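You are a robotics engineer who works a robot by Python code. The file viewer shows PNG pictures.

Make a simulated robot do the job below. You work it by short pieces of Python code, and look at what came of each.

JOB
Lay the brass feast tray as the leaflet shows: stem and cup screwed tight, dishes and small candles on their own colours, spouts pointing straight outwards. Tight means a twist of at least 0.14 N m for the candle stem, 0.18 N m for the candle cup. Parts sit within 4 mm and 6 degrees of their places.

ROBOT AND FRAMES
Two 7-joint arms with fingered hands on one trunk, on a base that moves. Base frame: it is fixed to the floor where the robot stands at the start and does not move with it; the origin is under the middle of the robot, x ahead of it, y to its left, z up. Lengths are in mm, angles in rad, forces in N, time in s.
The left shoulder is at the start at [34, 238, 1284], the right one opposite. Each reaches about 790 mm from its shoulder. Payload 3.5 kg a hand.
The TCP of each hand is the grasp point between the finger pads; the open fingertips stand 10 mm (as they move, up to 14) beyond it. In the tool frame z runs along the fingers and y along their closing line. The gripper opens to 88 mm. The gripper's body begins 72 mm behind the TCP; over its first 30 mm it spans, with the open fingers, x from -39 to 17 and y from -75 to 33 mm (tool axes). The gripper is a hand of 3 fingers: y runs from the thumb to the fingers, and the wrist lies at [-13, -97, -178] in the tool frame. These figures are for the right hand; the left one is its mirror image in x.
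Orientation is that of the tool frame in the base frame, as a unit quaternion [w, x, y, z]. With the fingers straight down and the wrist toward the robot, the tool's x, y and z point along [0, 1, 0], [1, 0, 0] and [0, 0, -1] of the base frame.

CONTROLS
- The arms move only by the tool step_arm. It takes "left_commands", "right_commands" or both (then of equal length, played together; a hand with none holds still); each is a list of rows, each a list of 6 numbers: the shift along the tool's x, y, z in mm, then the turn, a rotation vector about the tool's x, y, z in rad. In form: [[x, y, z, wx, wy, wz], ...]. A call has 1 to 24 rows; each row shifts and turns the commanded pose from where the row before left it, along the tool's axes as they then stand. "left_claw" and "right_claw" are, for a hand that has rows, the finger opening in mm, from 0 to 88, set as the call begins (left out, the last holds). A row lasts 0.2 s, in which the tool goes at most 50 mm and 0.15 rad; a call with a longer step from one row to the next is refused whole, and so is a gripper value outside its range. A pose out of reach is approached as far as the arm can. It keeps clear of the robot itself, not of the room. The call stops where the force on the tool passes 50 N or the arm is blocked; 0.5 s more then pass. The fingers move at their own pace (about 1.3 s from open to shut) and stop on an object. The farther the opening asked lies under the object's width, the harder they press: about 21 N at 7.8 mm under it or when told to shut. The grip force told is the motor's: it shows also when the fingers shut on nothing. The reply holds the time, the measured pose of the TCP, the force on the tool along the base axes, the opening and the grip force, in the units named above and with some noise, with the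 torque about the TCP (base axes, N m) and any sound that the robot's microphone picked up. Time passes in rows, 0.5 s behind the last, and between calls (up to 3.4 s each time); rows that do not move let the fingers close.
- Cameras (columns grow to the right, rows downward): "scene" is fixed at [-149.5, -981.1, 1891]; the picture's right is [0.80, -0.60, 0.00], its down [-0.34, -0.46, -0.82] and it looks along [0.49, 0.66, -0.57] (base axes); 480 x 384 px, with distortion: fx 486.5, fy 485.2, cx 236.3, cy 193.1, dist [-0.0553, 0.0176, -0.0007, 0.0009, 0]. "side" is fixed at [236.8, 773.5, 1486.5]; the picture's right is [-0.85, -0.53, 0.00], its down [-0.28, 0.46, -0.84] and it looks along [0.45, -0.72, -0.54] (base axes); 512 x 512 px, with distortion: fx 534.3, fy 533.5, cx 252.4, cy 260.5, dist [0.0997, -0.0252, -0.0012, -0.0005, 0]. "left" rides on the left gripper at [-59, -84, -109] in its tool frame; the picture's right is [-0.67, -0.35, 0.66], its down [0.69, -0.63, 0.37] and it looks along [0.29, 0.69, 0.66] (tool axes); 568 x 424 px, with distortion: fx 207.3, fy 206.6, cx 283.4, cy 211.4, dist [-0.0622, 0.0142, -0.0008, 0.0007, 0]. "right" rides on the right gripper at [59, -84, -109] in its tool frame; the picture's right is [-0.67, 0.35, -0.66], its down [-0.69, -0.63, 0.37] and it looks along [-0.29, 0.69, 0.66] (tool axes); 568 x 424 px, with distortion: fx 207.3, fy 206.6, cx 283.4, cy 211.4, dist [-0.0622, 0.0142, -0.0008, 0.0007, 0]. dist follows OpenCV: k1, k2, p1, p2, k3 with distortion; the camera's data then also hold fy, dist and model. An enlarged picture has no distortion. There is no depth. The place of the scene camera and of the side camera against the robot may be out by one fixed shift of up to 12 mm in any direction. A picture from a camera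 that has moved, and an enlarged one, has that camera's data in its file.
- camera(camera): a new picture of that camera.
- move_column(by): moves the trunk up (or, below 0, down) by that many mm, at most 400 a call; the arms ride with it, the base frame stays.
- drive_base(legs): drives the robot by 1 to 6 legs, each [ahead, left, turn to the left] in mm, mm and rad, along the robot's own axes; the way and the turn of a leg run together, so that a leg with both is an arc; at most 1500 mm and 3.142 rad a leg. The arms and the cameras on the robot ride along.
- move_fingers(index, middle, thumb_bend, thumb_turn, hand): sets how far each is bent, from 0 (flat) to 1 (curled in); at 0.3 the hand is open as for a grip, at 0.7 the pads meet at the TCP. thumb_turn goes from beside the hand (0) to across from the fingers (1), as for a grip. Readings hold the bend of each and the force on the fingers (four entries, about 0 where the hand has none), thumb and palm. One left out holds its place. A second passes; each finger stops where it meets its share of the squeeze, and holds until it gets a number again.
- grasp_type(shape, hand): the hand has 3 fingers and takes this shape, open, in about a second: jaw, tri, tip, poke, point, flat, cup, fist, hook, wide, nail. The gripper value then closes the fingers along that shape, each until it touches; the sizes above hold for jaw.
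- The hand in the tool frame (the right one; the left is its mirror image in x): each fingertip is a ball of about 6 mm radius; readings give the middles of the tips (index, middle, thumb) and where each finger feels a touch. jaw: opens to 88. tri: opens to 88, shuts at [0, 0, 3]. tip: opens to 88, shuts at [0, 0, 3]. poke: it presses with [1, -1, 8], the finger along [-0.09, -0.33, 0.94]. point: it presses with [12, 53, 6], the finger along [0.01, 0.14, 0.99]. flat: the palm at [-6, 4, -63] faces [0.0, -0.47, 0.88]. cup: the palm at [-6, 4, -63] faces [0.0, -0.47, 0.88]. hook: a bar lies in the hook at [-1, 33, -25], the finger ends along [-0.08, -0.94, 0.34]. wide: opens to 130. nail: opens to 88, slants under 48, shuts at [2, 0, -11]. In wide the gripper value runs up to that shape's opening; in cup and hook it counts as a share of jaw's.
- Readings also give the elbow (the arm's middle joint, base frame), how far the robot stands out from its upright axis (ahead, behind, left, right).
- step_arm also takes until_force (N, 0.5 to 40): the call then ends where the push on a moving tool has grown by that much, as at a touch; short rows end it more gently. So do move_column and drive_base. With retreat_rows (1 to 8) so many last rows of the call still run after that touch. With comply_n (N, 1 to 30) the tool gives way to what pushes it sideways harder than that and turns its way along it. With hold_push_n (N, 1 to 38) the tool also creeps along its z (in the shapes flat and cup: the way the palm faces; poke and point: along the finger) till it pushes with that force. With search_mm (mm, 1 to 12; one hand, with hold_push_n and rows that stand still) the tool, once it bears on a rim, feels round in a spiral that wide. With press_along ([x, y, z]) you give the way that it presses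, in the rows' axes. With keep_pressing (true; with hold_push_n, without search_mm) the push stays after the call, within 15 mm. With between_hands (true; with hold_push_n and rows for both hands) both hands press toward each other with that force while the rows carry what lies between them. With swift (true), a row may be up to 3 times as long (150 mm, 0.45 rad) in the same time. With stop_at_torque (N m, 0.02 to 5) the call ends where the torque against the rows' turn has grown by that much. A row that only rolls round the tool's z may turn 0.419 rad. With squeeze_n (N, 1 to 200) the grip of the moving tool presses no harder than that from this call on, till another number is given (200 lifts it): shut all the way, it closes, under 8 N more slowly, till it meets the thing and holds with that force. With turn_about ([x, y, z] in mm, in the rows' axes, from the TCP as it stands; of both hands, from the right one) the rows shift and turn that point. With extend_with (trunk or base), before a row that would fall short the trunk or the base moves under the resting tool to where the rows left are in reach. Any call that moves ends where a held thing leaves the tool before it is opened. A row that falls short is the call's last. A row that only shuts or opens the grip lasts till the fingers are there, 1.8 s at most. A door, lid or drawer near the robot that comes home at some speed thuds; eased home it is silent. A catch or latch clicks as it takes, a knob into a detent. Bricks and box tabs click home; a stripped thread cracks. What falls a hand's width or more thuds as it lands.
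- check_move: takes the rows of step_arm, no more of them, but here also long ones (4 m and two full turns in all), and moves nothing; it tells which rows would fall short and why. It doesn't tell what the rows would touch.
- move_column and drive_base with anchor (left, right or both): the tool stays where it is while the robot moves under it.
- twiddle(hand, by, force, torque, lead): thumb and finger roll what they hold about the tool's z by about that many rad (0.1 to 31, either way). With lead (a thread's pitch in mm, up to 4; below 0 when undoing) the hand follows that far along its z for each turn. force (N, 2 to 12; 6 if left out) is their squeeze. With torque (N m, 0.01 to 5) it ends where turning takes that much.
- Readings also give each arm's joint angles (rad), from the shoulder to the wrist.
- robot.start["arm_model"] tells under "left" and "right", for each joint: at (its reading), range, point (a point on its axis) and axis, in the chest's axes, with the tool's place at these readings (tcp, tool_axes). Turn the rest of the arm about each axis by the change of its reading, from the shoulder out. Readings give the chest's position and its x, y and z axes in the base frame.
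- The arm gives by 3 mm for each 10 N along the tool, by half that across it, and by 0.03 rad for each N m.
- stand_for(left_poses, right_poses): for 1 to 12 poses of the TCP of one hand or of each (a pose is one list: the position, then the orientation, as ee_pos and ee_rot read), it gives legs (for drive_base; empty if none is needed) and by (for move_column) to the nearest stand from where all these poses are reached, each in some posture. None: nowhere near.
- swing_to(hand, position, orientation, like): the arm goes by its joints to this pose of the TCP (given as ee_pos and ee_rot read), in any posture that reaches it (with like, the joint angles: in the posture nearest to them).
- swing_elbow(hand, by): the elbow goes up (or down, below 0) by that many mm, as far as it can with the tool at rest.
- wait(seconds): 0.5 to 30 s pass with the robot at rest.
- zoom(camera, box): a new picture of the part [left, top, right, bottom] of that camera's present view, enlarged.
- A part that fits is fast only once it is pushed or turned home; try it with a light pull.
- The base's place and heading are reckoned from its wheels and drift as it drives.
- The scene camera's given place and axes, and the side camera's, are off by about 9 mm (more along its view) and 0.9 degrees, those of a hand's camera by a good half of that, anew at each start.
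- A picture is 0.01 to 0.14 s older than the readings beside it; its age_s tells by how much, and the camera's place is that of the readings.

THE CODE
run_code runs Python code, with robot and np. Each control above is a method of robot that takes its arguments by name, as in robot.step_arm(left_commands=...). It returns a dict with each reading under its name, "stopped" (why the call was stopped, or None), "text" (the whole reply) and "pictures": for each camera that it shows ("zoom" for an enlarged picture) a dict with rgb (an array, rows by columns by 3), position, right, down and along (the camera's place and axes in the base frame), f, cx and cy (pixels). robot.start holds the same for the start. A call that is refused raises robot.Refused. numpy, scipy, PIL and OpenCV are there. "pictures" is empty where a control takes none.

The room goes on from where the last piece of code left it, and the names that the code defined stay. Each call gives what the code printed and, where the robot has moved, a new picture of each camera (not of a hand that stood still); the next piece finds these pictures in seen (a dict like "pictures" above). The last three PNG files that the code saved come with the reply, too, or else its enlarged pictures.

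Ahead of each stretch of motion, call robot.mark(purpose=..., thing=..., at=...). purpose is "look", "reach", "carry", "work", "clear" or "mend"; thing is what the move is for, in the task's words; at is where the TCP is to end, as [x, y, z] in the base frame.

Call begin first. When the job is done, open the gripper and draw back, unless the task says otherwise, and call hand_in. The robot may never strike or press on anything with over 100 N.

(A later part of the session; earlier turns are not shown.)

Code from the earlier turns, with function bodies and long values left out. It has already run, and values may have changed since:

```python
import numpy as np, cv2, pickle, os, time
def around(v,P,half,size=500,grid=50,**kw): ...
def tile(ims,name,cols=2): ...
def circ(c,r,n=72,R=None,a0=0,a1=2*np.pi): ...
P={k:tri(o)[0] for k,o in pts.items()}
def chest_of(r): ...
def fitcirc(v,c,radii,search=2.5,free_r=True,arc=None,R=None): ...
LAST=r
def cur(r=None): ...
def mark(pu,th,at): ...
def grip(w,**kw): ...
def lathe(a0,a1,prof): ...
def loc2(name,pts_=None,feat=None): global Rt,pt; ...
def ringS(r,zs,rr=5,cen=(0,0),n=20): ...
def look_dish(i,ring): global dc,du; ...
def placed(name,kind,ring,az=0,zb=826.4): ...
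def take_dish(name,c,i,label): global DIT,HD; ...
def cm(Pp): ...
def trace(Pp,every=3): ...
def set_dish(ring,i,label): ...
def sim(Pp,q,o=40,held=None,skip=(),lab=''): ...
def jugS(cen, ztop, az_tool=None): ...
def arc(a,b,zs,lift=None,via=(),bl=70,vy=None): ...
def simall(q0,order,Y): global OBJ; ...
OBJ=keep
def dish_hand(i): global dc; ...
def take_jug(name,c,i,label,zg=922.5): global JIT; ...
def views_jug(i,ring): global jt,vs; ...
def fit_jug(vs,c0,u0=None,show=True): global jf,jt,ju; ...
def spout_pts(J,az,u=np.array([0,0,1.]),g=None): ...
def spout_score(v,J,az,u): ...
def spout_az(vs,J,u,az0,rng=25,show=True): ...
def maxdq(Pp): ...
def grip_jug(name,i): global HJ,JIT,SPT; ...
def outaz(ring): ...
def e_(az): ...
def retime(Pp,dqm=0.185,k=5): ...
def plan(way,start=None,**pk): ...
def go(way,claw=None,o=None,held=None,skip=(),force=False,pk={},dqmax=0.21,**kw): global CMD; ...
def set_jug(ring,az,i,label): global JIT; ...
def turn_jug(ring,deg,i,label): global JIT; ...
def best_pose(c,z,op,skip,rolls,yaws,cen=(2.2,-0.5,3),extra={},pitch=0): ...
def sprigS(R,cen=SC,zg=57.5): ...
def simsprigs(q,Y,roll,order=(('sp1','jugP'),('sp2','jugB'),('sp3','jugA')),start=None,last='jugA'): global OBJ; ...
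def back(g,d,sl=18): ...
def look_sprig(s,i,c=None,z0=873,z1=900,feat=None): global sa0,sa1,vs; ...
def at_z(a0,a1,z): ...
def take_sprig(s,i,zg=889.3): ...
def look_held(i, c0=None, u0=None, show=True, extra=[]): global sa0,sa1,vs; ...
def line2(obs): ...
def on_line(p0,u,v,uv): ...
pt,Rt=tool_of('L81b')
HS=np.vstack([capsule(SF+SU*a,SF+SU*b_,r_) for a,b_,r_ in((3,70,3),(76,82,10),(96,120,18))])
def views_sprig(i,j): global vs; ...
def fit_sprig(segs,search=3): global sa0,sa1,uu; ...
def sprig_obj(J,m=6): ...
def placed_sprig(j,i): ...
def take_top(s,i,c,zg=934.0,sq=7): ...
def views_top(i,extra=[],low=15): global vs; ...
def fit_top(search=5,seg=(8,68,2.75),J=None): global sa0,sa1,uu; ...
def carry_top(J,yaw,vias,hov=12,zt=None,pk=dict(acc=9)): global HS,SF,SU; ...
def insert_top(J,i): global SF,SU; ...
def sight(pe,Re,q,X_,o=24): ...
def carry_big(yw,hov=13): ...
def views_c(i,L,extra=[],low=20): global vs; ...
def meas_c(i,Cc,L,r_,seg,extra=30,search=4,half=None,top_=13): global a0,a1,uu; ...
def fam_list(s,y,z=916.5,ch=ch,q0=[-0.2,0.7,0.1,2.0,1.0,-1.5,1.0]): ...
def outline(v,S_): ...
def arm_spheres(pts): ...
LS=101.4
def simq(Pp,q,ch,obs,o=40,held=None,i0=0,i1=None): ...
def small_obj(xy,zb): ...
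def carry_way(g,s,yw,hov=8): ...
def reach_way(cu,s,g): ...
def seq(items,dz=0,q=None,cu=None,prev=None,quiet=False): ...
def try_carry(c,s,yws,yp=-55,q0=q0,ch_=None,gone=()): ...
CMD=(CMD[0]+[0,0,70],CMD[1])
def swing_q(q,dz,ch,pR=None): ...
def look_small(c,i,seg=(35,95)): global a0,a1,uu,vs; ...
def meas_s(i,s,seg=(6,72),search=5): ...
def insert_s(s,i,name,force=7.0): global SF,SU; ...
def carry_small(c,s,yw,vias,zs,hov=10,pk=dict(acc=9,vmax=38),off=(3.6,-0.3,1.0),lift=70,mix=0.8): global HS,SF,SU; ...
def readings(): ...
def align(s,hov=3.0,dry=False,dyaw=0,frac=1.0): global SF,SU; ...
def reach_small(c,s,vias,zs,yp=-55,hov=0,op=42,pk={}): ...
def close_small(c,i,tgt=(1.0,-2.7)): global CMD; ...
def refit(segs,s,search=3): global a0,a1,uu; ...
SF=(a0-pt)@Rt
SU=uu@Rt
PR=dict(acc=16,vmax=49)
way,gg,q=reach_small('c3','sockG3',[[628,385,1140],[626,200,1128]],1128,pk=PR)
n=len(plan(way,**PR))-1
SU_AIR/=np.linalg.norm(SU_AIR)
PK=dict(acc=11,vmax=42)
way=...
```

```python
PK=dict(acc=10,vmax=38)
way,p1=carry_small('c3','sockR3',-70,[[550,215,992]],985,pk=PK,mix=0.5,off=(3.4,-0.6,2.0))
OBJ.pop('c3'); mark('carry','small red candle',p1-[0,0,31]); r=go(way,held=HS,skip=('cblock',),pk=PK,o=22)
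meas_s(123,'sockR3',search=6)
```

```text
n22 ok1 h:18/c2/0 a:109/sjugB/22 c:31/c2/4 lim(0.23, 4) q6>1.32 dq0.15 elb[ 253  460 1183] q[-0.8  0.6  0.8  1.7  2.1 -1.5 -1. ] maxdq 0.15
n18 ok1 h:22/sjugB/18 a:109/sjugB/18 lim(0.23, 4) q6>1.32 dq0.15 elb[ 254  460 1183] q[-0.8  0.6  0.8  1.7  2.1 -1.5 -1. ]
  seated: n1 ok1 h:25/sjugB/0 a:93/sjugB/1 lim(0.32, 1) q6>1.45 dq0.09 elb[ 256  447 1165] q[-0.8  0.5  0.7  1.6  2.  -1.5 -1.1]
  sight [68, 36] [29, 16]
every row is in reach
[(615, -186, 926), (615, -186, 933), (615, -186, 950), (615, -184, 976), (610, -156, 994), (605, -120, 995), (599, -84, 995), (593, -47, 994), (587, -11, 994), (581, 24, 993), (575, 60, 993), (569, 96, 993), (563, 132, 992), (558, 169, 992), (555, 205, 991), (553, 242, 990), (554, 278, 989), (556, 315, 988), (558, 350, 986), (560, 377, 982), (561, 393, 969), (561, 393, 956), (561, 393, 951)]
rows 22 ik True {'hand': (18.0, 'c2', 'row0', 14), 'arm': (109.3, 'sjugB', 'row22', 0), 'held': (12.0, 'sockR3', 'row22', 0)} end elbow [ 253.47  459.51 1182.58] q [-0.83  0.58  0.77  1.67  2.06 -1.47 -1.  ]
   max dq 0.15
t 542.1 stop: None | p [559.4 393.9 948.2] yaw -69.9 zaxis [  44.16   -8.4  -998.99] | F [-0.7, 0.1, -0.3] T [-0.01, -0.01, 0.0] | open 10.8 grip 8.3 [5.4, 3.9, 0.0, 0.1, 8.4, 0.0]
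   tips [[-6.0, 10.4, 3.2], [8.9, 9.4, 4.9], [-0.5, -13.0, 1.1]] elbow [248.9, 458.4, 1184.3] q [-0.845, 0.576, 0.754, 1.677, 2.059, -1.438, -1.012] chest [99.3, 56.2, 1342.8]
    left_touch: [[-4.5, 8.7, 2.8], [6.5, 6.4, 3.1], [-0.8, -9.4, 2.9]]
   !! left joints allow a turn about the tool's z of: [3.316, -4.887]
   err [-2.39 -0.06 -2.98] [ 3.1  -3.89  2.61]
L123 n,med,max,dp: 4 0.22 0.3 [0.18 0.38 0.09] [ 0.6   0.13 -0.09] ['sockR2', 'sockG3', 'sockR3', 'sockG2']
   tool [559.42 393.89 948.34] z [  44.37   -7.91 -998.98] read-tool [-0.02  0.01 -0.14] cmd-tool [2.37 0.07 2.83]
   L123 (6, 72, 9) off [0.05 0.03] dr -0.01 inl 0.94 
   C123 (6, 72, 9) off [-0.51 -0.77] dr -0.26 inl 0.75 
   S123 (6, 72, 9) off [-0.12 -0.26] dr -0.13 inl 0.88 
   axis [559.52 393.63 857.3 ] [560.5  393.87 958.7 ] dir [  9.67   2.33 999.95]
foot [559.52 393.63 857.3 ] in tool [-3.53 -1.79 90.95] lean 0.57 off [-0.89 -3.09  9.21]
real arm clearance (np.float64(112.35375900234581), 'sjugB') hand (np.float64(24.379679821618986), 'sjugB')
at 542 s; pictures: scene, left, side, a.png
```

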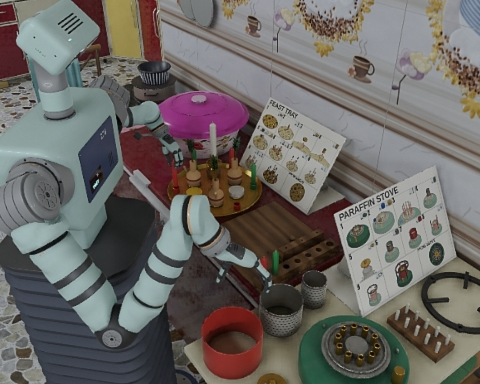

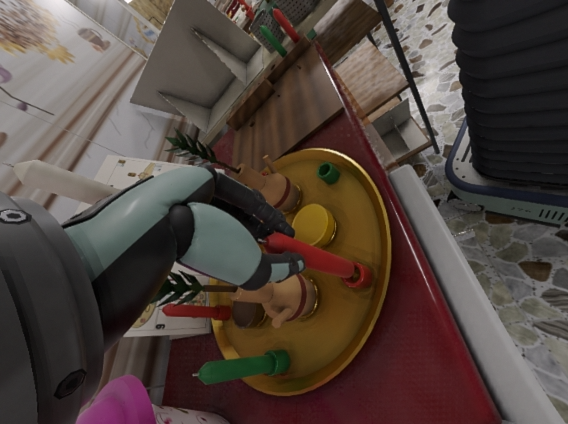

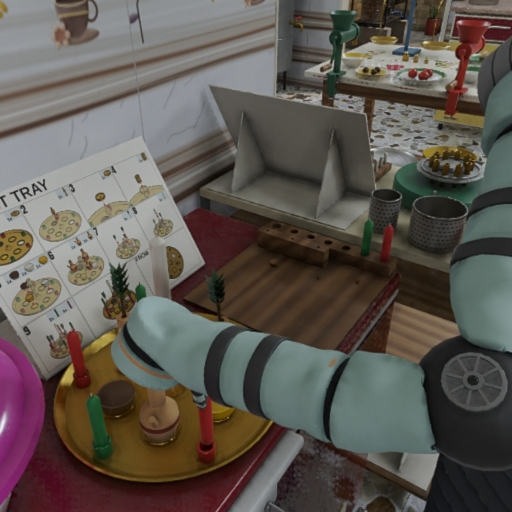

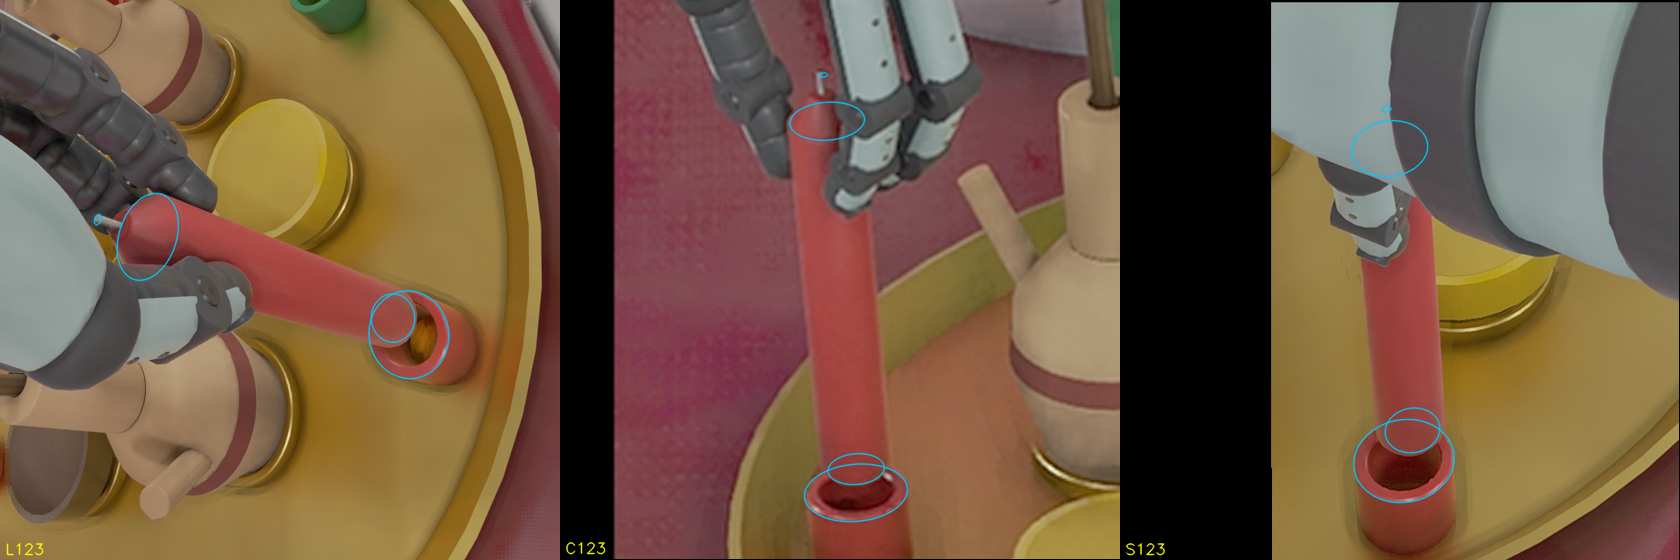

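```python
align('sockR3'); meas_s(124,'sockR3',search=4)
```

```text
move [ 0.01  2.88 -6.21]
n1 ok1 h:25/sjugB/1 a:94/sjugB/1 lim(0.33, 1) q6>1.43 dq0.07 elb[ 255  451 1166] q[-0.8  0.5  0.7  1.6  2.  -1.4 -1.1]
rows 2 ik True {'hand': (21.7, 'sjugB', 'row0', 100), 'arm': (107.7, 'sjugB', 'row2', 0), 'held': (999,)} end elbow [ 252.91  461.38 1181.37] q [-0.83  0.58  0.75  1.65  2.06 -1.44 -1.03]
   max dq 0.02
t 542.9 stop: None | p [559.9 397.9 940. ] yaw -69.9 zaxis [  52.72  -10.93 -998.55] | F [-0.6, -0.2, 0.0] T [0.01, 0.0, 0.0] | open 10.8 grip 8.4 [5.5, 3.9, 0.0, 0.0, 8.3, 0.0]
   tips [[-6.0, 10.4, 3.2], [8.9, 9.4, 4.9], [-0.5, -13.0, 1.1]] elbow [251.0, 456.7, 1182.8] q [-0.833, 0.564, 0.756, 1.653, 2.054, -1.436, -1.047] chest [99.3, 56.3, 1342.8]
    left_touch: [[-4.1, 8.3, 3.6], [5.6, 6.2, 3.6], [-1.0, -9.6, 2.8]]
   !! left joints allow a turn about the tool's z of: [3.316, -4.887]
   err [-1.9   1.06 -4.96] [-1.8 -2.8  2.6]
L124 n,med,max,dp: 3 0.03 0.0 [-1.04  0.03  0.47] [ 1.3  -1.51 -0.71] ['sockG3', 'sockR3', 'sockG2']
   tool [559.31 397.19 941.63] z [  55.72   -7.84 -998.42] read-tool [ 0.59  0.71 -1.63] cmd-tool [ 2.48 -0.35  3.34]
   L124 (6, 72, 9) off [-0.04  0.01] dr -0.01 inl 0.94 
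   C124 (6, 72, 9) off [0.3  0.21] dr -0.25 inl 0.81 
   S124 (6, 72, 9) off [0.17 0.2 ] dr -0.12 inl 0.77 
   axis [560.29 397.02 850.59] [559.6  397.37 951.99] dir [ -6.83   3.4  999.97]
foot [560.29 397.02 850.59] in tool [-3.66 -1.92 90.94] lean 0.44 off [-0.12  0.3   2.5 ]
real arm clearance (np.float64(111.3630508891865), 'sjugB') hand (np.float64(25.191357054571633), 'sjugB')
at 543 s; pictures: scene, left, side, a.png
```

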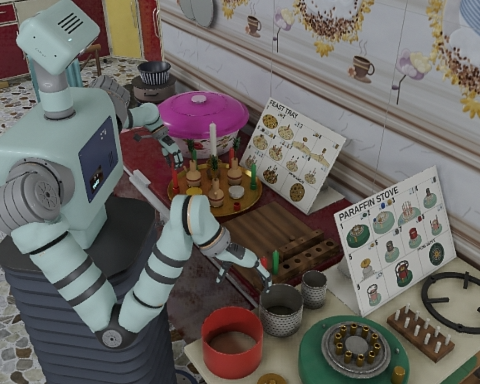

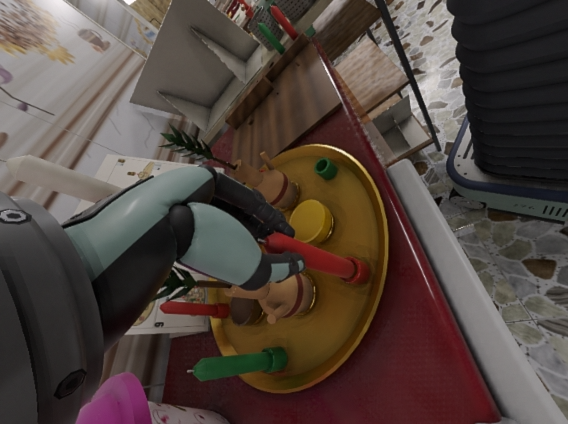

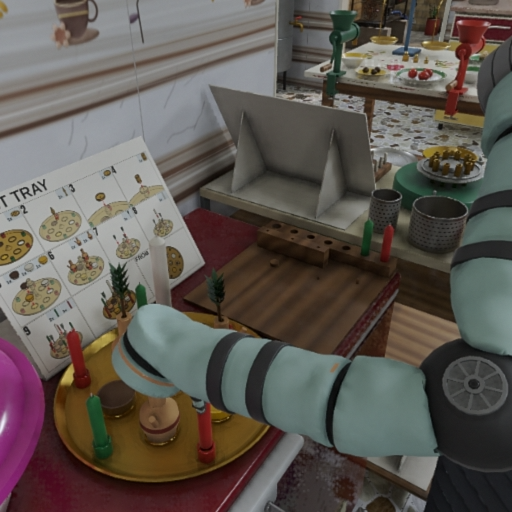

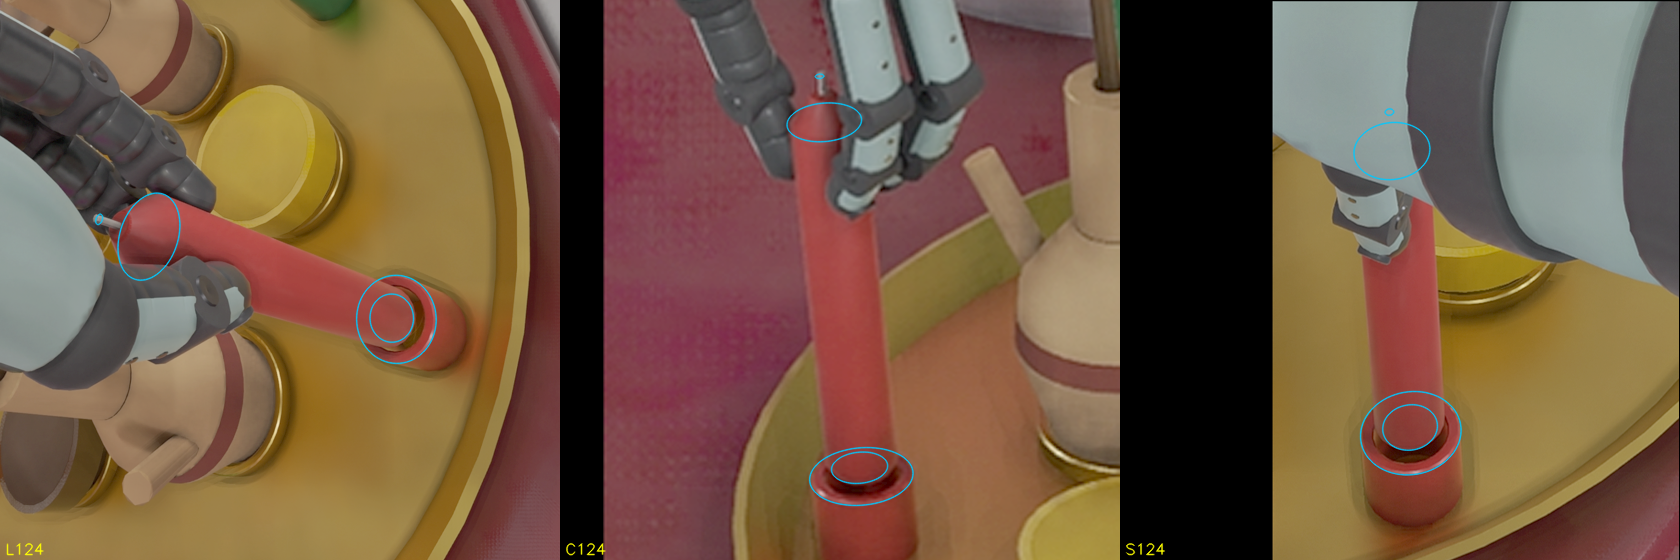

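```python
insert_s('sockR3',125,'small red candle')
CEN=(1.8,-2.0,3); OFF=np.array([2.4,0.1,3.0]); PR=dict(acc=13,vmax=40)
way,gg,q=reach_small('c2','sockR3',[[548,215,992]],988,pk=PR)
try_carry('c2','sockG2',(-75,-65),q0=q,ch_=chest_of(LAST))
```

```text
t 547.0 stop: stopped in row 18 (left hand): the force on the tool changed by as much as was asked; the commanded pose now lies on the row's line, as far along as the tool got | p [560.5 396.7 917.5] yaw -69.9 zaxis [  52.72  -10.93 -998.55] | F [-0.1, -0.4, 1.9] T [-0.03, -0.04, -0.05] | open 11.1 grip 12.4 [8.1, 6.9, 0.1, 0.1, 11.9, 0.0]
   tips [[-5.0, 11.4, 2.4], [8.8, 8.1, 3.5], [-0.5, -13.0, 1.1]] elbow [255.8, 447.7, 1166.7] q [-0.778, 0.532, 0.738, 1.59, 2.012, -1.44, -1.094] chest [99.4, 56.3, 1343.1]
    left_touch: [[-3.5, 8.7, 3.0], [6.0, 6.8, 3.9], [-0.7, -9.0, 3.8]]
   !! left joints allow a turn about the tool's z of: [6.283, -4.887]
   !! stopped in row 18 (left hand): the force on the tool changed by as much as was asked; the commanded pose now lies on the row's line, as far along as the tool got
   err [-1.46  0.18  4.03] [-1.8 -2.8  2.6]
L125 n,med,max,dp: 3 0.01 0.0 [-0.71  0.01  0.41] [ 1.55 -0.86 -0.39] ['sockG3', 'sockR3', 'sockG2']
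   tool [560.31 395.9  917.74] z [  55.12   -7.41 -998.45] read-tool [ 0.19  0.8  -0.24] cmd-tool [1.65 0.62 4.72]
   L125 (28, 72, 9) off [-0.03  0.01] dr -0.02 inl 0.92 
   C125 (28, 72, 9) off [0.07 0.06] dr -0.21 inl 0.77 
   S125 (28, 72, 9) off [0.04 0.04] dr -0.13 inl 0.88 
   axis [560.47 396.48 826.71] [560.56 396.33 928.11] dir [   0.88   -1.45 1000.  ]
foot [560.47 396.48 826.71] in tool [-4.13 -2.85 90.9 ] lean 0.10 off [  0.06  -0.24 -21.39]
real arm clearance (np.float64(97.2050340733926), 'sjugB') hand (np.float64(24.20255354248752), 'sjugB')
n21 ok1 h:16/c1/21 a:95/sjugB/0 lim(0.2, 4) q6>1.27 dq0.17 elb[ 408  161 1066] q[ 0.3  0.2 -0.3  1.6  0.5 -1.4  0.6] maxdq 0.17
   to the two candles [10, 10, 16, 30, 39, 67, 99, 134, 169, 206, 241, 219, 182, 147, 113, 82, 53, 37, 27, 11, 8, 8]
   to the rest [24, 24, 24, 34, 53, 36, 31, 45, 59, 80, 97, 115, 140, 152, 121, 93, 71, 60, 33, 19, 16, 15]
every row is in reach
[(561, 396, 922), (561, 396, 931), (561, 396, 952), (561, 387, 982), (558, 349, 989), (555, 310, 989), (552, 271, 990), (550, 233, 991), (550, 194, 992), (551, 155, 993), (553, 116, 993), (555, 77, 994), (558, 38, 995), (560, 0, 995), (562, -39, 996), (564, -78, 997), (567, -116, 997), (569, -155, 995), (571, -184, 977), (571, -185, 950), (571, -185, 933), (571, -185, 927)]
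sockG2 -75 n16 ok1 h:23/sjugA/14 a:68/sjugB/16 c:26/sockG2/13 lim(0.28, 4) q6>1.26 dq0.16 elb[ 280  442 1153] q[-0.7  0.6  0.4  1.9  1.7 -1.3 -0.7]
sockG2 -65 n16 ok1 h:23/sjugA/14 a:81/sjugB/16 c:26/sockG2/13 lim(0.24, 4) q6>1.15 dq0.15 elb[ 265  441 1153] q[-0.7  0.6  0.4  2.   1.6 -1.2 -0.6]
at 547 s; pictures: scene, left, side, a.png
```

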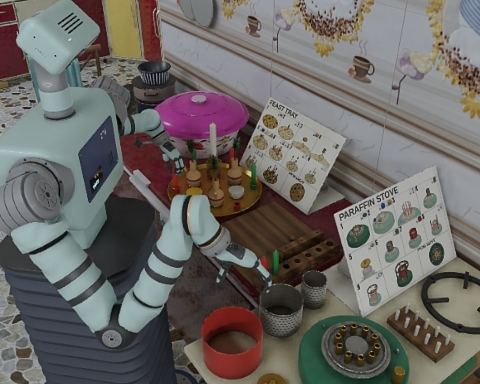

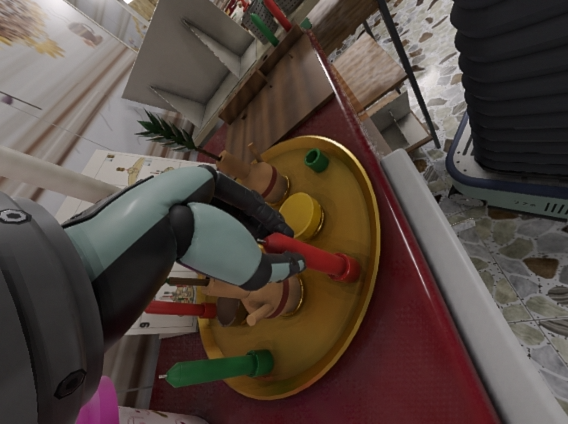

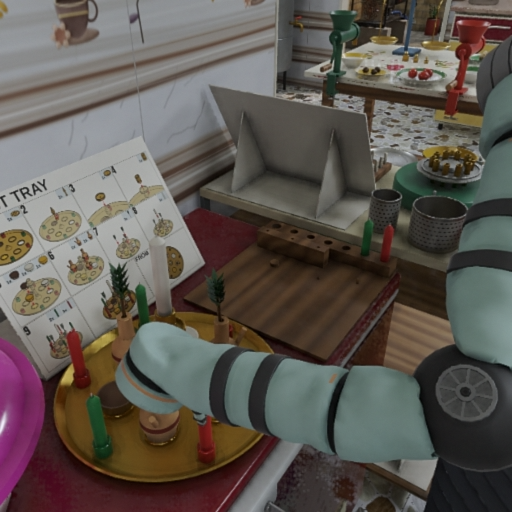

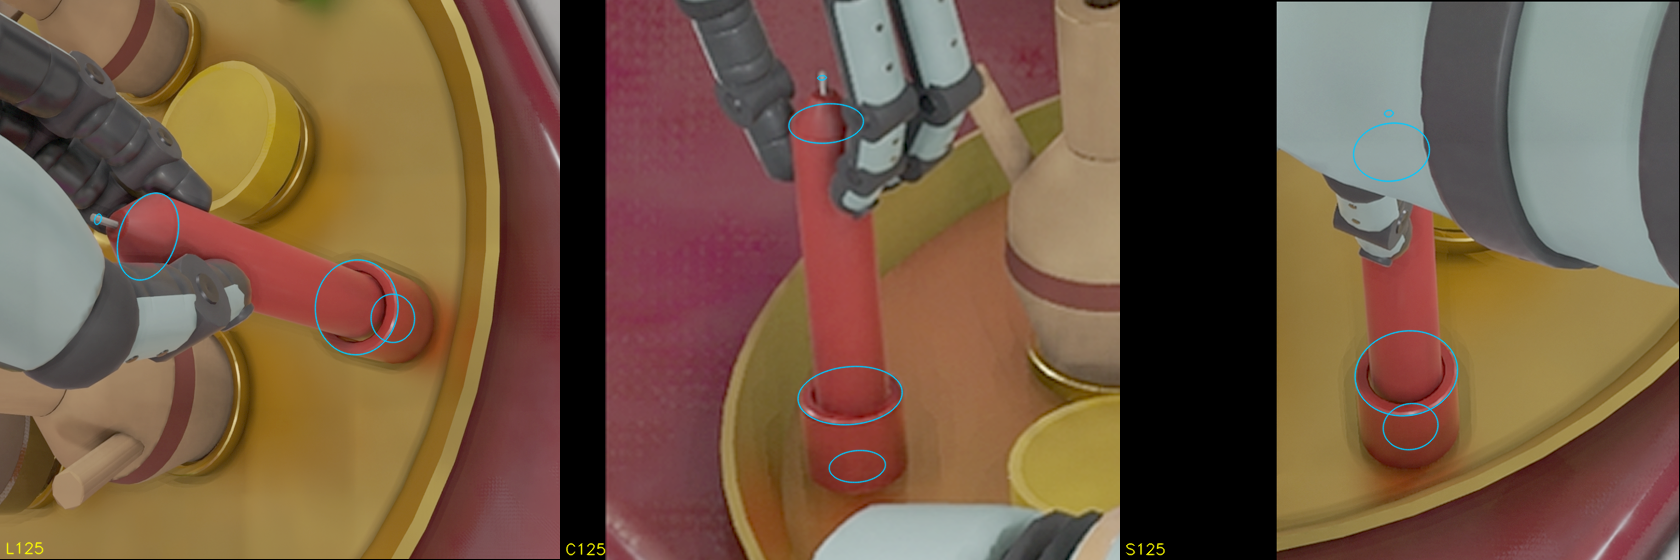

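```python
mark('clear','small red candle',CMD[0]+[0,0,60]); grip(42)
OFF=np.array([2.0,0.2,(CMD[0]-cur()[0])[2]]); print(OFF)
way,gg,q=reach_small('c2','sockR3',[[548,215,995]],992,pk=PR)
mark('reach','small green candle',gg[0]-OFF); r=go(way,skip=('c2','psockR3'),o=42,pk=PR)
look_small('c2',126,seg=(32,80))
```

```text
t 548.6 stop: None | p [560.2 396.4 917.3] yaw -69.9 zaxis [  52.72  -10.93 -998.55] | F [-0.6, 0.3, -0.3] T [0.01, 0.0, 0.01] | open 40.4 grip 0.1 [0.0, 0.0, 0.0, 0.0, 0.0, 0.0]
   tips [[-5.0, 25.7, 3.4], [9.1, 27.2, 3.2], [0.5, -28.2, 3.8]] elbow [254.3, 445.4, 1167.8] q [-0.778, 0.531, 0.738, 1.588, 2.012, -1.44, -1.096] chest [99.3, 56.2, 1343.2]
    left_mean force: [0.02, 0.12, 0.46]
   !! left joints allow a turn about the tool's z of: [6.283, -4.887]
[2.   0.2  5.16]
n21 ok1 h:16/c1/21 a:94/sjugB/0 lim(0.2, 4) q6>1.27 dq0.17 elb[ 409  162 1066] q[ 0.3  0.2 -0.3  1.6  0.5 -1.4  0.6] maxdq 0.17
   to the two candles [10, 10, 14, 30, 39, 66, 98, 133, 168, 205, 241, 220, 183, 148, 114, 83, 54, 37, 27, 11, 8, 8]
   to the rest [24, 24, 24, 33, 53, 36, 31, 44, 58, 79, 97, 114, 139, 153, 122, 94, 71, 60, 34, 19, 16, 15]
every row is in reach
[(561, 396, 922), (561, 396, 931), (561, 396, 953), (561, 389, 984), (558, 351, 992), (555, 312, 993), (552, 273, 994), (551, 234, 994), (550, 195, 995), (551, 156, 995), (553, 117, 996), (555, 78, 997), (557, 39, 997), (560, 0, 998), (562, -38, 998), (564, -77, 999), (566, -116, 1000), (569, -155, 998), (570, -184, 979), (570, -185, 952), (570, -185, 936), (570, -185, 929)]
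rows 21 ik True {'hand': (17.9, 'c1', 'row21', 17), 'arm': (95.2, 'sjugB', 'row0', 0), 'held': (999,)} end elbow [ 415.41  163.57 1068.38] q [ 0.28  0.24 -0.34  1.63  0.56 -1.39  0.65]
   max dq 0.17
t 553.3 stop: None | p [ 567.4 -187.8  921.4] yaw -55.1 zaxis [   3.22    3.11 -999.99] | F [-0.2, 0.3, 0.1] T [0.02, 0.0, -0.03] | open 40.8 grip 0.1 [0.0, 0.0, 0.0, 0.1, 0.0, 0.0]
   tips [[-5.0, 25.7, 3.4], [9.1, 27.2, 3.2], [0.5, -28.2, 3.8]] elbow [409.5, 162.3, 1063.8] q [0.26, 0.223, -0.333, 1.648, 0.538, -1.386, 0.646] chest [100.9, 53.3, 1343.1]
   !! left joints allow a turn about the tool's z of: [2.269, -0.698]
   err [-3.41 -2.24 -7.76] [ 3.11 -3.21 -1.52]
   (no features) tool [ 567.5  -187.33  922.07] cmd-tool [3.31 1.77 7.09]
   L126 (32, 80, 9) off [ 0.03 -0.02] dr -0.03 inl 0.65 
   C126 (32, 80, 9) off [-0.  0.] dr -0.17 inl 0.88 
   axis [ 568.96 -183.03  831.6 ] [ 569.29 -183.07  933.  ] dir [  3.29  -0.37 999.99]
axis at grip height in tool [ 3.87 -2.5   1.1 ] foot in tool [ 3.18 -2.6  90.49] lean 0.19
at 553 s; pictures: scene, left, side, a.png
```

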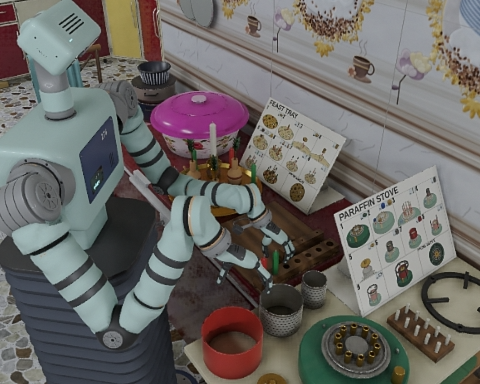

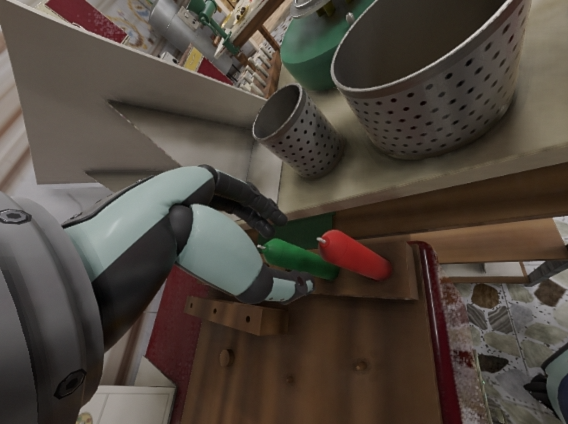

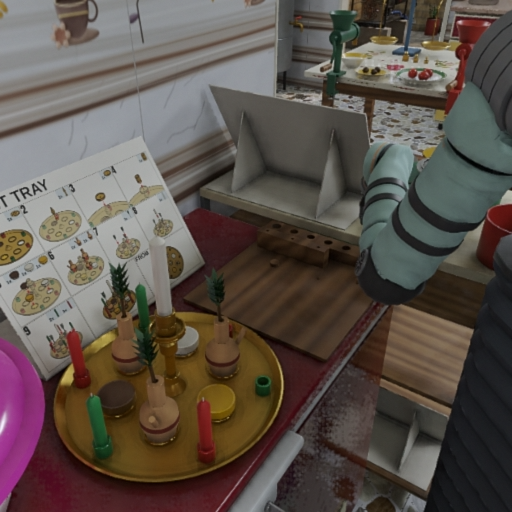

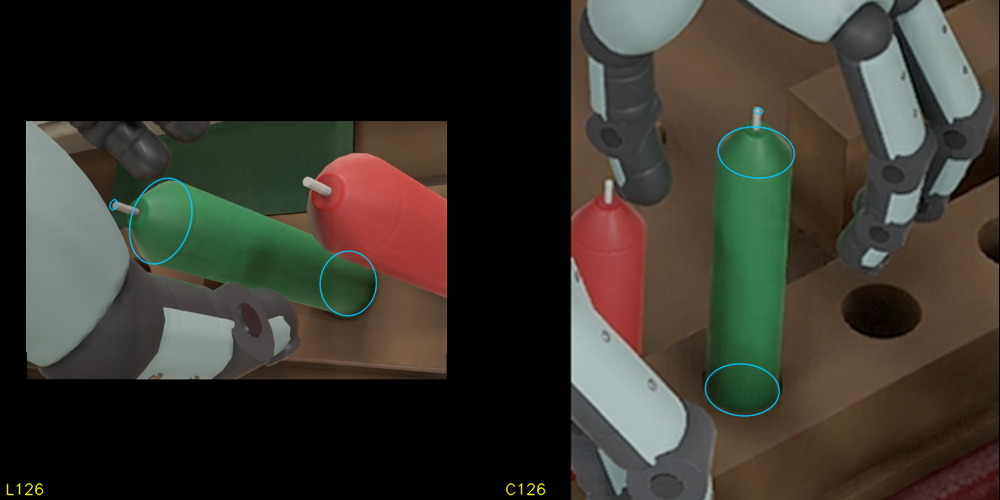

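```python
close_small('c2',127,tgt=(1.4,-2.2))
PK=dict(acc=10,vmax=38); o=CMD[0]-pt; print(o)
way,p1=carry_small('c2','sockG2',-72,[],990,pk=PK,mix=0.7,off=(2.4,0.3,o[2]-1.5))
```

```text
trim [ 2.47 -0.3 ]
t 555.8 stop: None | p [ 569.1 -184.8  922.1] yaw -55.1 zaxis [    1.91     0.6  -1000.  ] | F [0.3, -0.9, 0.5] T [0.0, 0.03, 0.0] | open 8.2 grip 7.9 [6.6, 3.8, 0.0, 0.1, 8.6, 0.0]
   tips [[-4.5, 8.4, 4.1], [9.4, 10.5, 2.8], [0.3, -13.6, 2.8]] elbow [412.8, 164.3, 1063.8] q [0.257, 0.232, -0.33, 1.649, 0.543, -1.379, 0.639] chest [100.7, 53.5, 1343.1]
    left_mean force: [0.02, 0.03, -0.02]
    left_touch: [[-2.9, 5.6, 3.9], [6.6, 6.4, 3.1], [0.9, -10.1, 3.0]]
   !! left joints allow a turn about the tool's z of: [2.269, -0.698]
   (no features) tool [ 569.41 -184.48  921.91] cmd-tool [3.25 0.58 7.26]
   L127 (32, 72, 9) off [0.06 0.  ] dr -0.04 inl 0.85 
   C127 (32, 72, 9) off [-0.03  0.05] dr -0.16 inl 0.85 
   axis [ 569.15 -182.49  831.59] [ 571.44 -181.55  932.96] dir [ 22.61   9.26 999.7 ]
axis at grip height in tool [ 3.05 -1.31  0.92] foot in tool [ 0.64 -1.79 90.32] lean 1.40
[3.25 0.58 7.26]
n18 ok1 h:20/c1/0 a:101/sjugB/18 c:36/c1/4 lim(0.23, 4) q6>1.17 dq0.16 elb[ 270  456 1176] q[-0.8  0.6  0.5  2.   1.7 -1.2 -0.6] maxdq 0.16
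n14 ok1 h:27/sjugA/14 a:101/sjugB/14 lim(0.23, 4) q6>1.17 dq0.16 elb[ 270  457 1177] q[-0.8  0.6  0.5  2.   1.7 -1.2 -0.6]
  seated: n1 ok1 h:30/sjugA/1 a:80/sjugB/1 lim(0.37, 1) q6>1.14 dq0.09 elb[ 265  441 1156] q[-0.7  0.6  0.4  2.   1.6 -1.1 -0.7]
  sight [66, 36] [28, 21]
every row is in reach
[(572, -183, 929), (572, -183, 936), (572, -183, 953), (572, -181, 978), (571, -154, 996), (570, -118, 997), (569, -81, 996), (567, -45, 996), (566, -9, 995), (565, 26, 994), (563, 62, 993), (562, 99, 993), (561, 135, 992), (560, 171, 991), (558, 206, 990), (557, 232, 986), (557, 246, 972), (557, 246, 959), (557, 246, 954)]
at 556 s; pictures: scene, left, side, a.png
```

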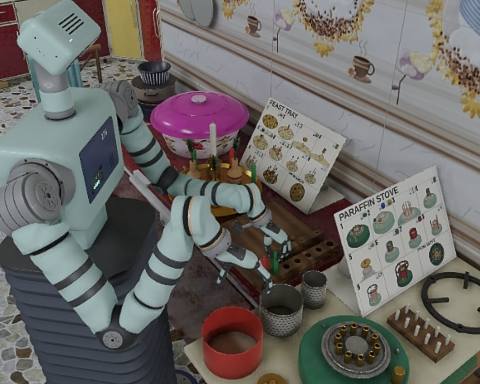

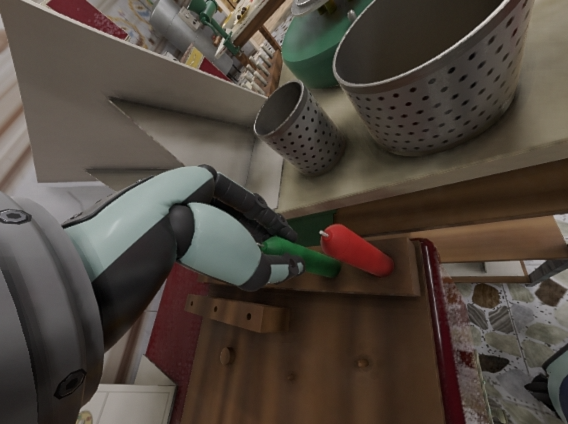

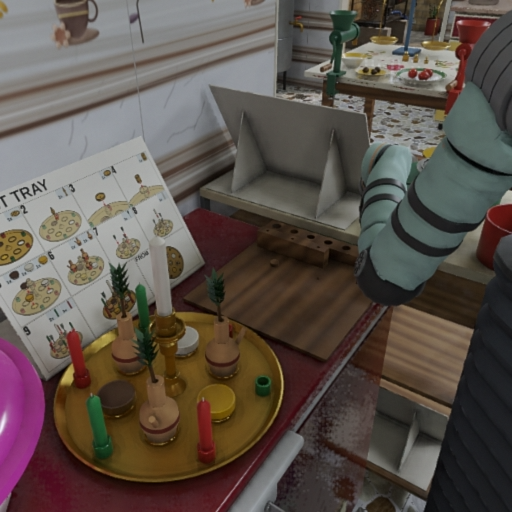

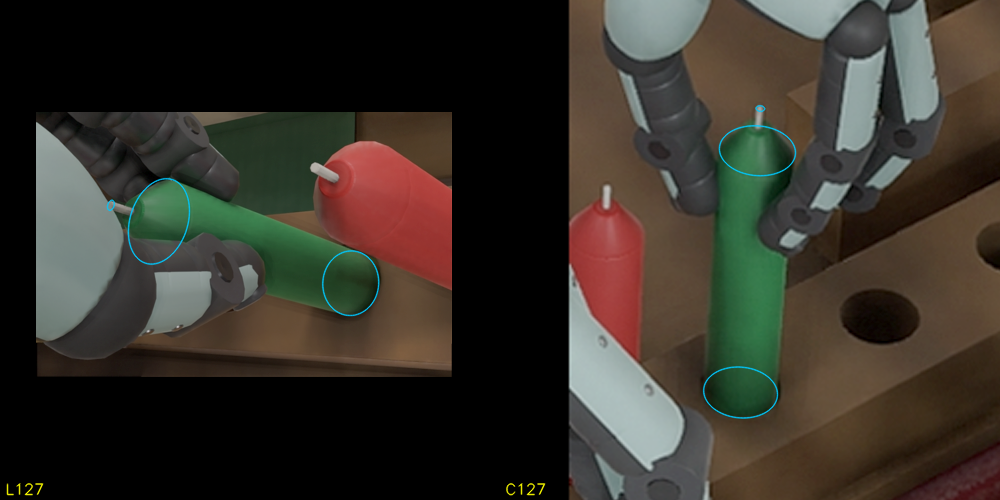

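```python
OBJ.pop('c2'); mark('carry','small green candle',p1-[0,0,36]); r=go(way,held=HS,skip=('cblock',),pk=PK,o=22)
meas_s(128,'sockG2',search=6)
```

```text
rows 18 ik True {'hand': (20.3, 'c1', 'row0', 14), 'arm': (101.3, 'sjugB', 'row18', 0), 'held': (15.8, 'sockG2', 'row18', 0)} end elbow [ 270.03  456.01 1176.02] q [-0.79  0.63  0.47  2.05  1.66 -1.17 -0.63]
   max dq 0.16
t 560.4 stop: None | p [554.1 246.6 946.1] yaw -71.8 zaxis [  63.47    8.14 -997.95] | F [0.8, -0.3, -0.1] T [0.0, 0.0, -0.04] | open 7.4 grip 12.2 [9.2, 7.5, 0.0, 0.0, 11.2, 0.0]
   tips [[-2.8, 6.2, 3.3], [8.9, 10.8, 3.4], [0.4, -11.0, 2.9]] elbow [269.4, 459.5, 1183.8] q [-0.808, 0.644, 0.443, 2.047, 1.637, -1.114, -0.646] chest [99.7, 55.3, 1343.6]
    left_touch: [[-1.8, 3.5, 2.9], [8.8, 6.9, 3.7], [0.5, -9.2, 2.7]]
   !! left joints allow a turn about the tool's z of: [4.363, -1.222]
   err [-3.39 -0.35 -7.99] [ 0.27 -7.55  3.01]
L128 n,med,max,dp: 3 0.17 0.2 [0.85 0.57 0.39] [-1.84 -0.05  0.09] ['sockG2', 'sockG1']
   tool [555.38 247.15 946.86] z [  61.95    6.74 -998.06] read-tool [-1.28 -0.55 -0.76] cmd-tool [ 2.12 -0.2   7.23]
   L128 (6, 72, 9) off [-0.02 -0.02] dr -0.12 inl 0.92 
   C128 (6, 72, 9) off [0.51 0.77] dr -0.29 inl 0.50 
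   S128 (6, 72, 9) off [0.05 0.01] dr -0.23 inl 0.98 
   axis [564.83 253.82 856.87] [558.46 249.9  957.99] dir [-62.83 -38.6  997.28]
foot [564.83 253.82 856.87] in tool [ 5.55 -4.56 90.45] lean 4.23 off [6.22 4.05 8.77]
real arm clearance (np.float64(101.1540596655791), 'sjugB') hand (np.float64(29.82133408647944), 'sjugA')
at 560 s; pictures: scene, left, side, a.png
```

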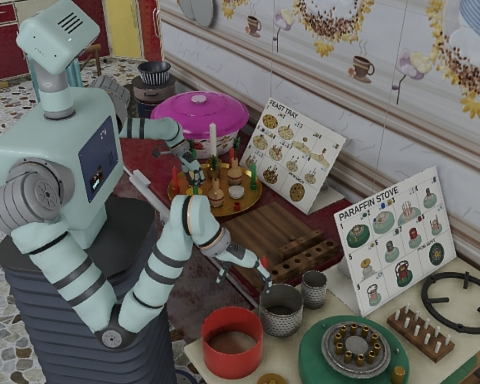

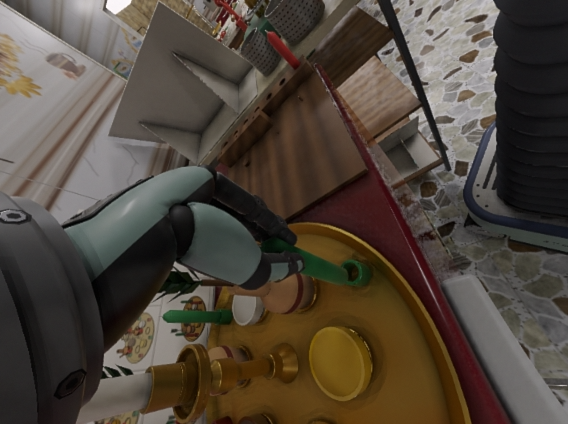

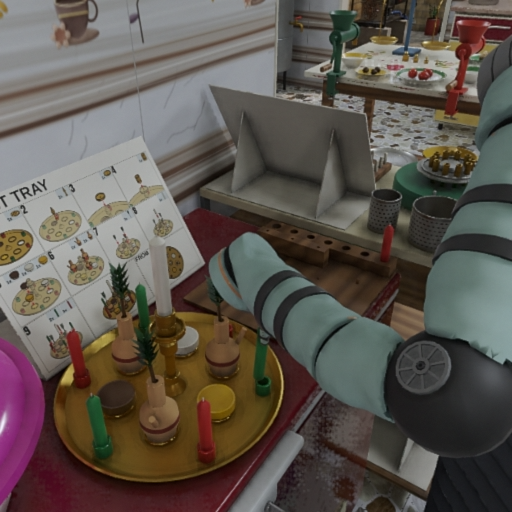

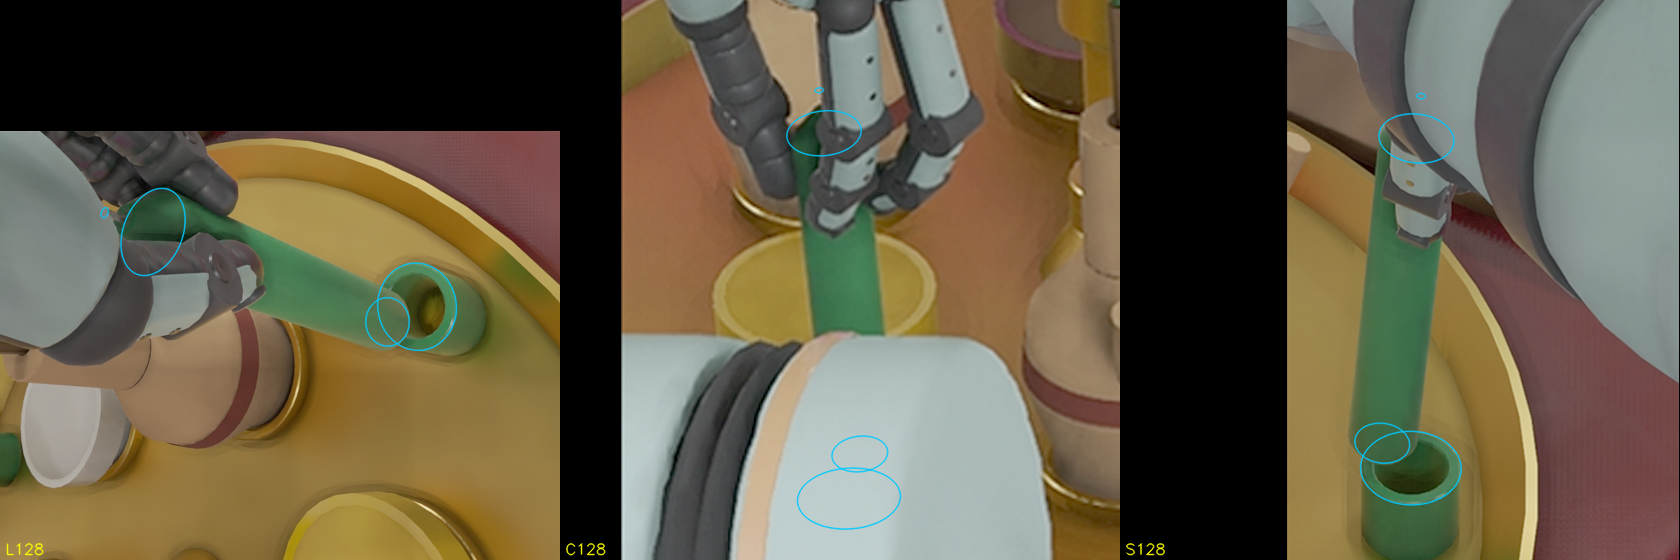

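```python
align('sockG2',hov=3.5); views_c(129,LS+13,[P['sockG2']+np.array(x) for x in([22,0,-25],[-22,0,-25],[0,22,-25],[0,-22,-25])])
a0=pt+Rt@SF; a1=a0+Rt@SU*LS; print('predicted off',a0-P['sockG2'])
refit({'L129':[(6,72,9)],'S129':[(6,72,9)],'C129':[(48,72,9)]},'sockG2')
```

```text
move [-0.54 -0.56 -4.66]
n1 ok1 h:25/sjugA/0 a:68/sjugB/1 lim(0.37, 1) q6>1.13 dq0.07 elb[ 281  452 1167] q[-0.7  0.6  0.4  1.9  1.7 -1.1 -0.7]
rows 3 ik True {'hand': (23.0, 'sjugA', 'row3', 100), 'arm': (87.7, 'sjugB', 'row3', 0), 'held': (999,)} end elbow [ 284.39  463.77 1184.54] q [-0.78  0.69  0.44  1.99  1.75 -1.15 -0.64]
   max dq 0.04
t 561.3 stop: None | p [554.8 244.6 942. ] yaw -71.8 zaxis [  -1.18  -30.58 -999.53] | F [-1.0, 0.5, 0.2] T [0.0, 0.01, 0.02] | open 7.4 grip 11.9 [9.4, 7.6, 0.0, 0.1, 11.1, 0.0]
   tips [[-2.8, 6.2, 3.3], [8.9, 10.8, 3.4], [0.4, -11.0, 2.9]] elbow [280.4, 462.7, 1181.6] q [-0.791, 0.67, 0.431, 1.991, 1.733, -1.134, -0.661] chest [99.8, 55.4, 1343.6]
    left_touch: [[-1.5, 4.0, 3.2], [8.0, 7.2, 2.5], [1.3, -8.5, 2.9]]
   !! left joints allow a turn about the tool's z of: [3.84, -1.571]
   err [-2.16 -1.79 -7.43] [ 0.35 -5.64  2.28]
L129 n,med,max,dp: 3 0.17 0.2 [-0.57  1.45 -0.35] [-2.61 -2.06 -0.13] ['sockG2', 'sockG1']
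   tool [554.56 245.87 942.43] z [   1.32  -32.91 -999.46] read-tool [ 0.24 -1.27 -0.43] cmd-tool [2.4  0.52 7.01]
predicted off [-0.07 -0.83  3.73]
   L129 (6, 72, 9) off [-0.    0.02] dr -0.07 inl 0.94 
   C129 (48, 72, 9) off [-0.18  0.03] dr -0.29 inl 1.00 
   S129 (6, 72, 9) off [-0.06 -0.06] dr -0.19 inl 0.94 
   axis [559.67 248.15 851.84] [558.95 248.52 953.24] dir [ -7.13   3.67 999.97]
foot [559.67 248.15 851.84] in tool [ 6.38 -3.46 90.46] grip in tool [ 5.1  -1.17  2.5 ] lean 0.46 off [ 1.06 -1.61  3.75]
at 561 s; pictures: scene, left, side, a.png
```

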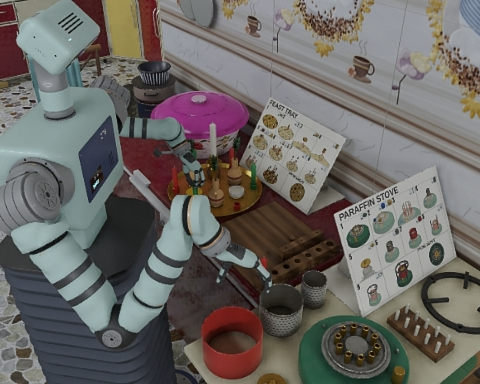

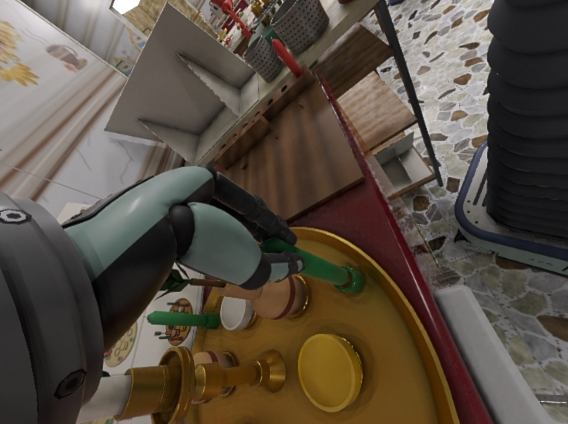

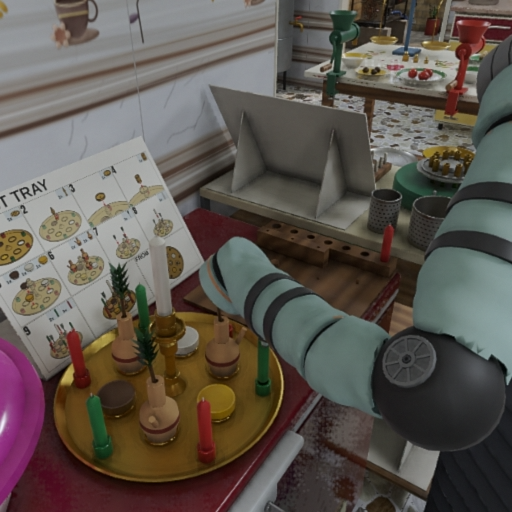

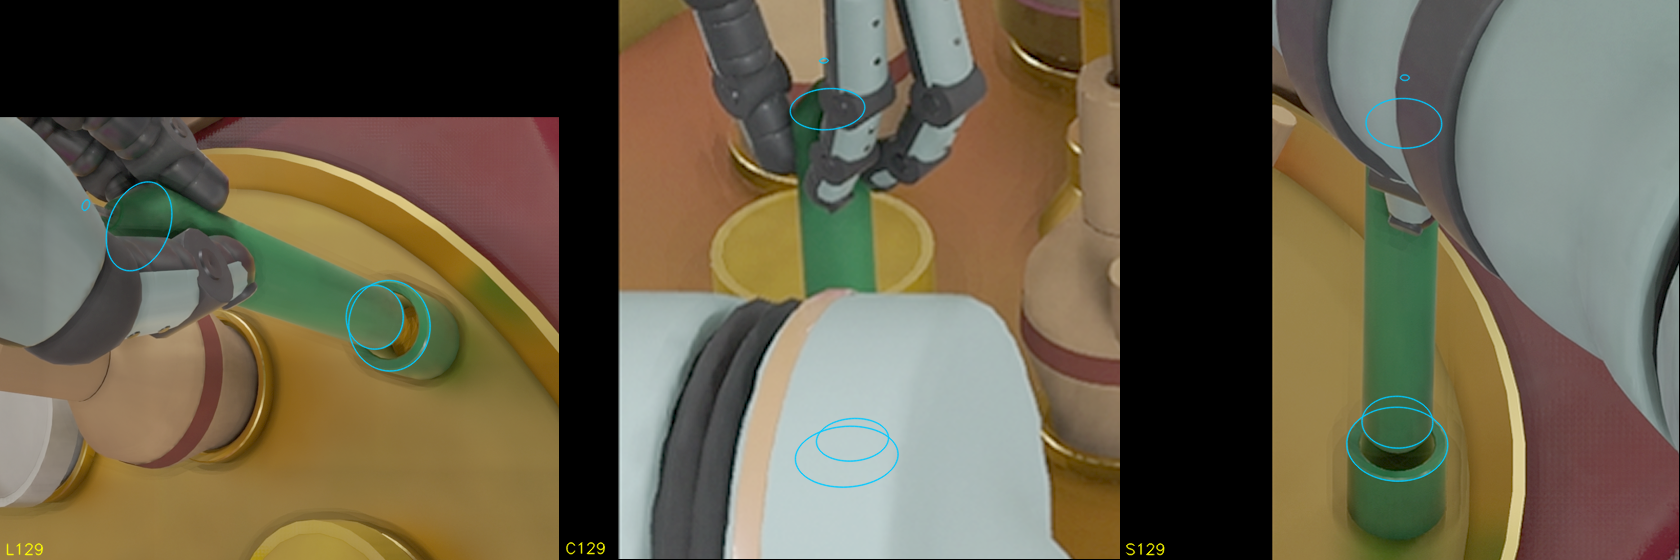

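```python
s='sockG2'; ims=[]
for v in ('L129','S129'): ims.append(around(v,a0,18,size=640,grid=0,gamma=0.6,curves=lathe(a0,a1,[(9,1)])+[circ(P[s],9.45),circ(P[s],12.85)]))
tile(ims,'b',2)
for v in ('L129','S129'): print(v,fitcirc(v,P[s],[9.45,12.85],1.5,free_r=False,arc=(100,260)))
```

```text
L129 (array([558.66, 249.76, 848.1 ]), array([ 9.45, 12.85]), np.float64(0.7571428571428571))
S129 (array([558.67, 249.74, 848.1 ]), array([ 9.45, 12.85]), np.float64(0.9))
at 561 s; pictures: b.png
```

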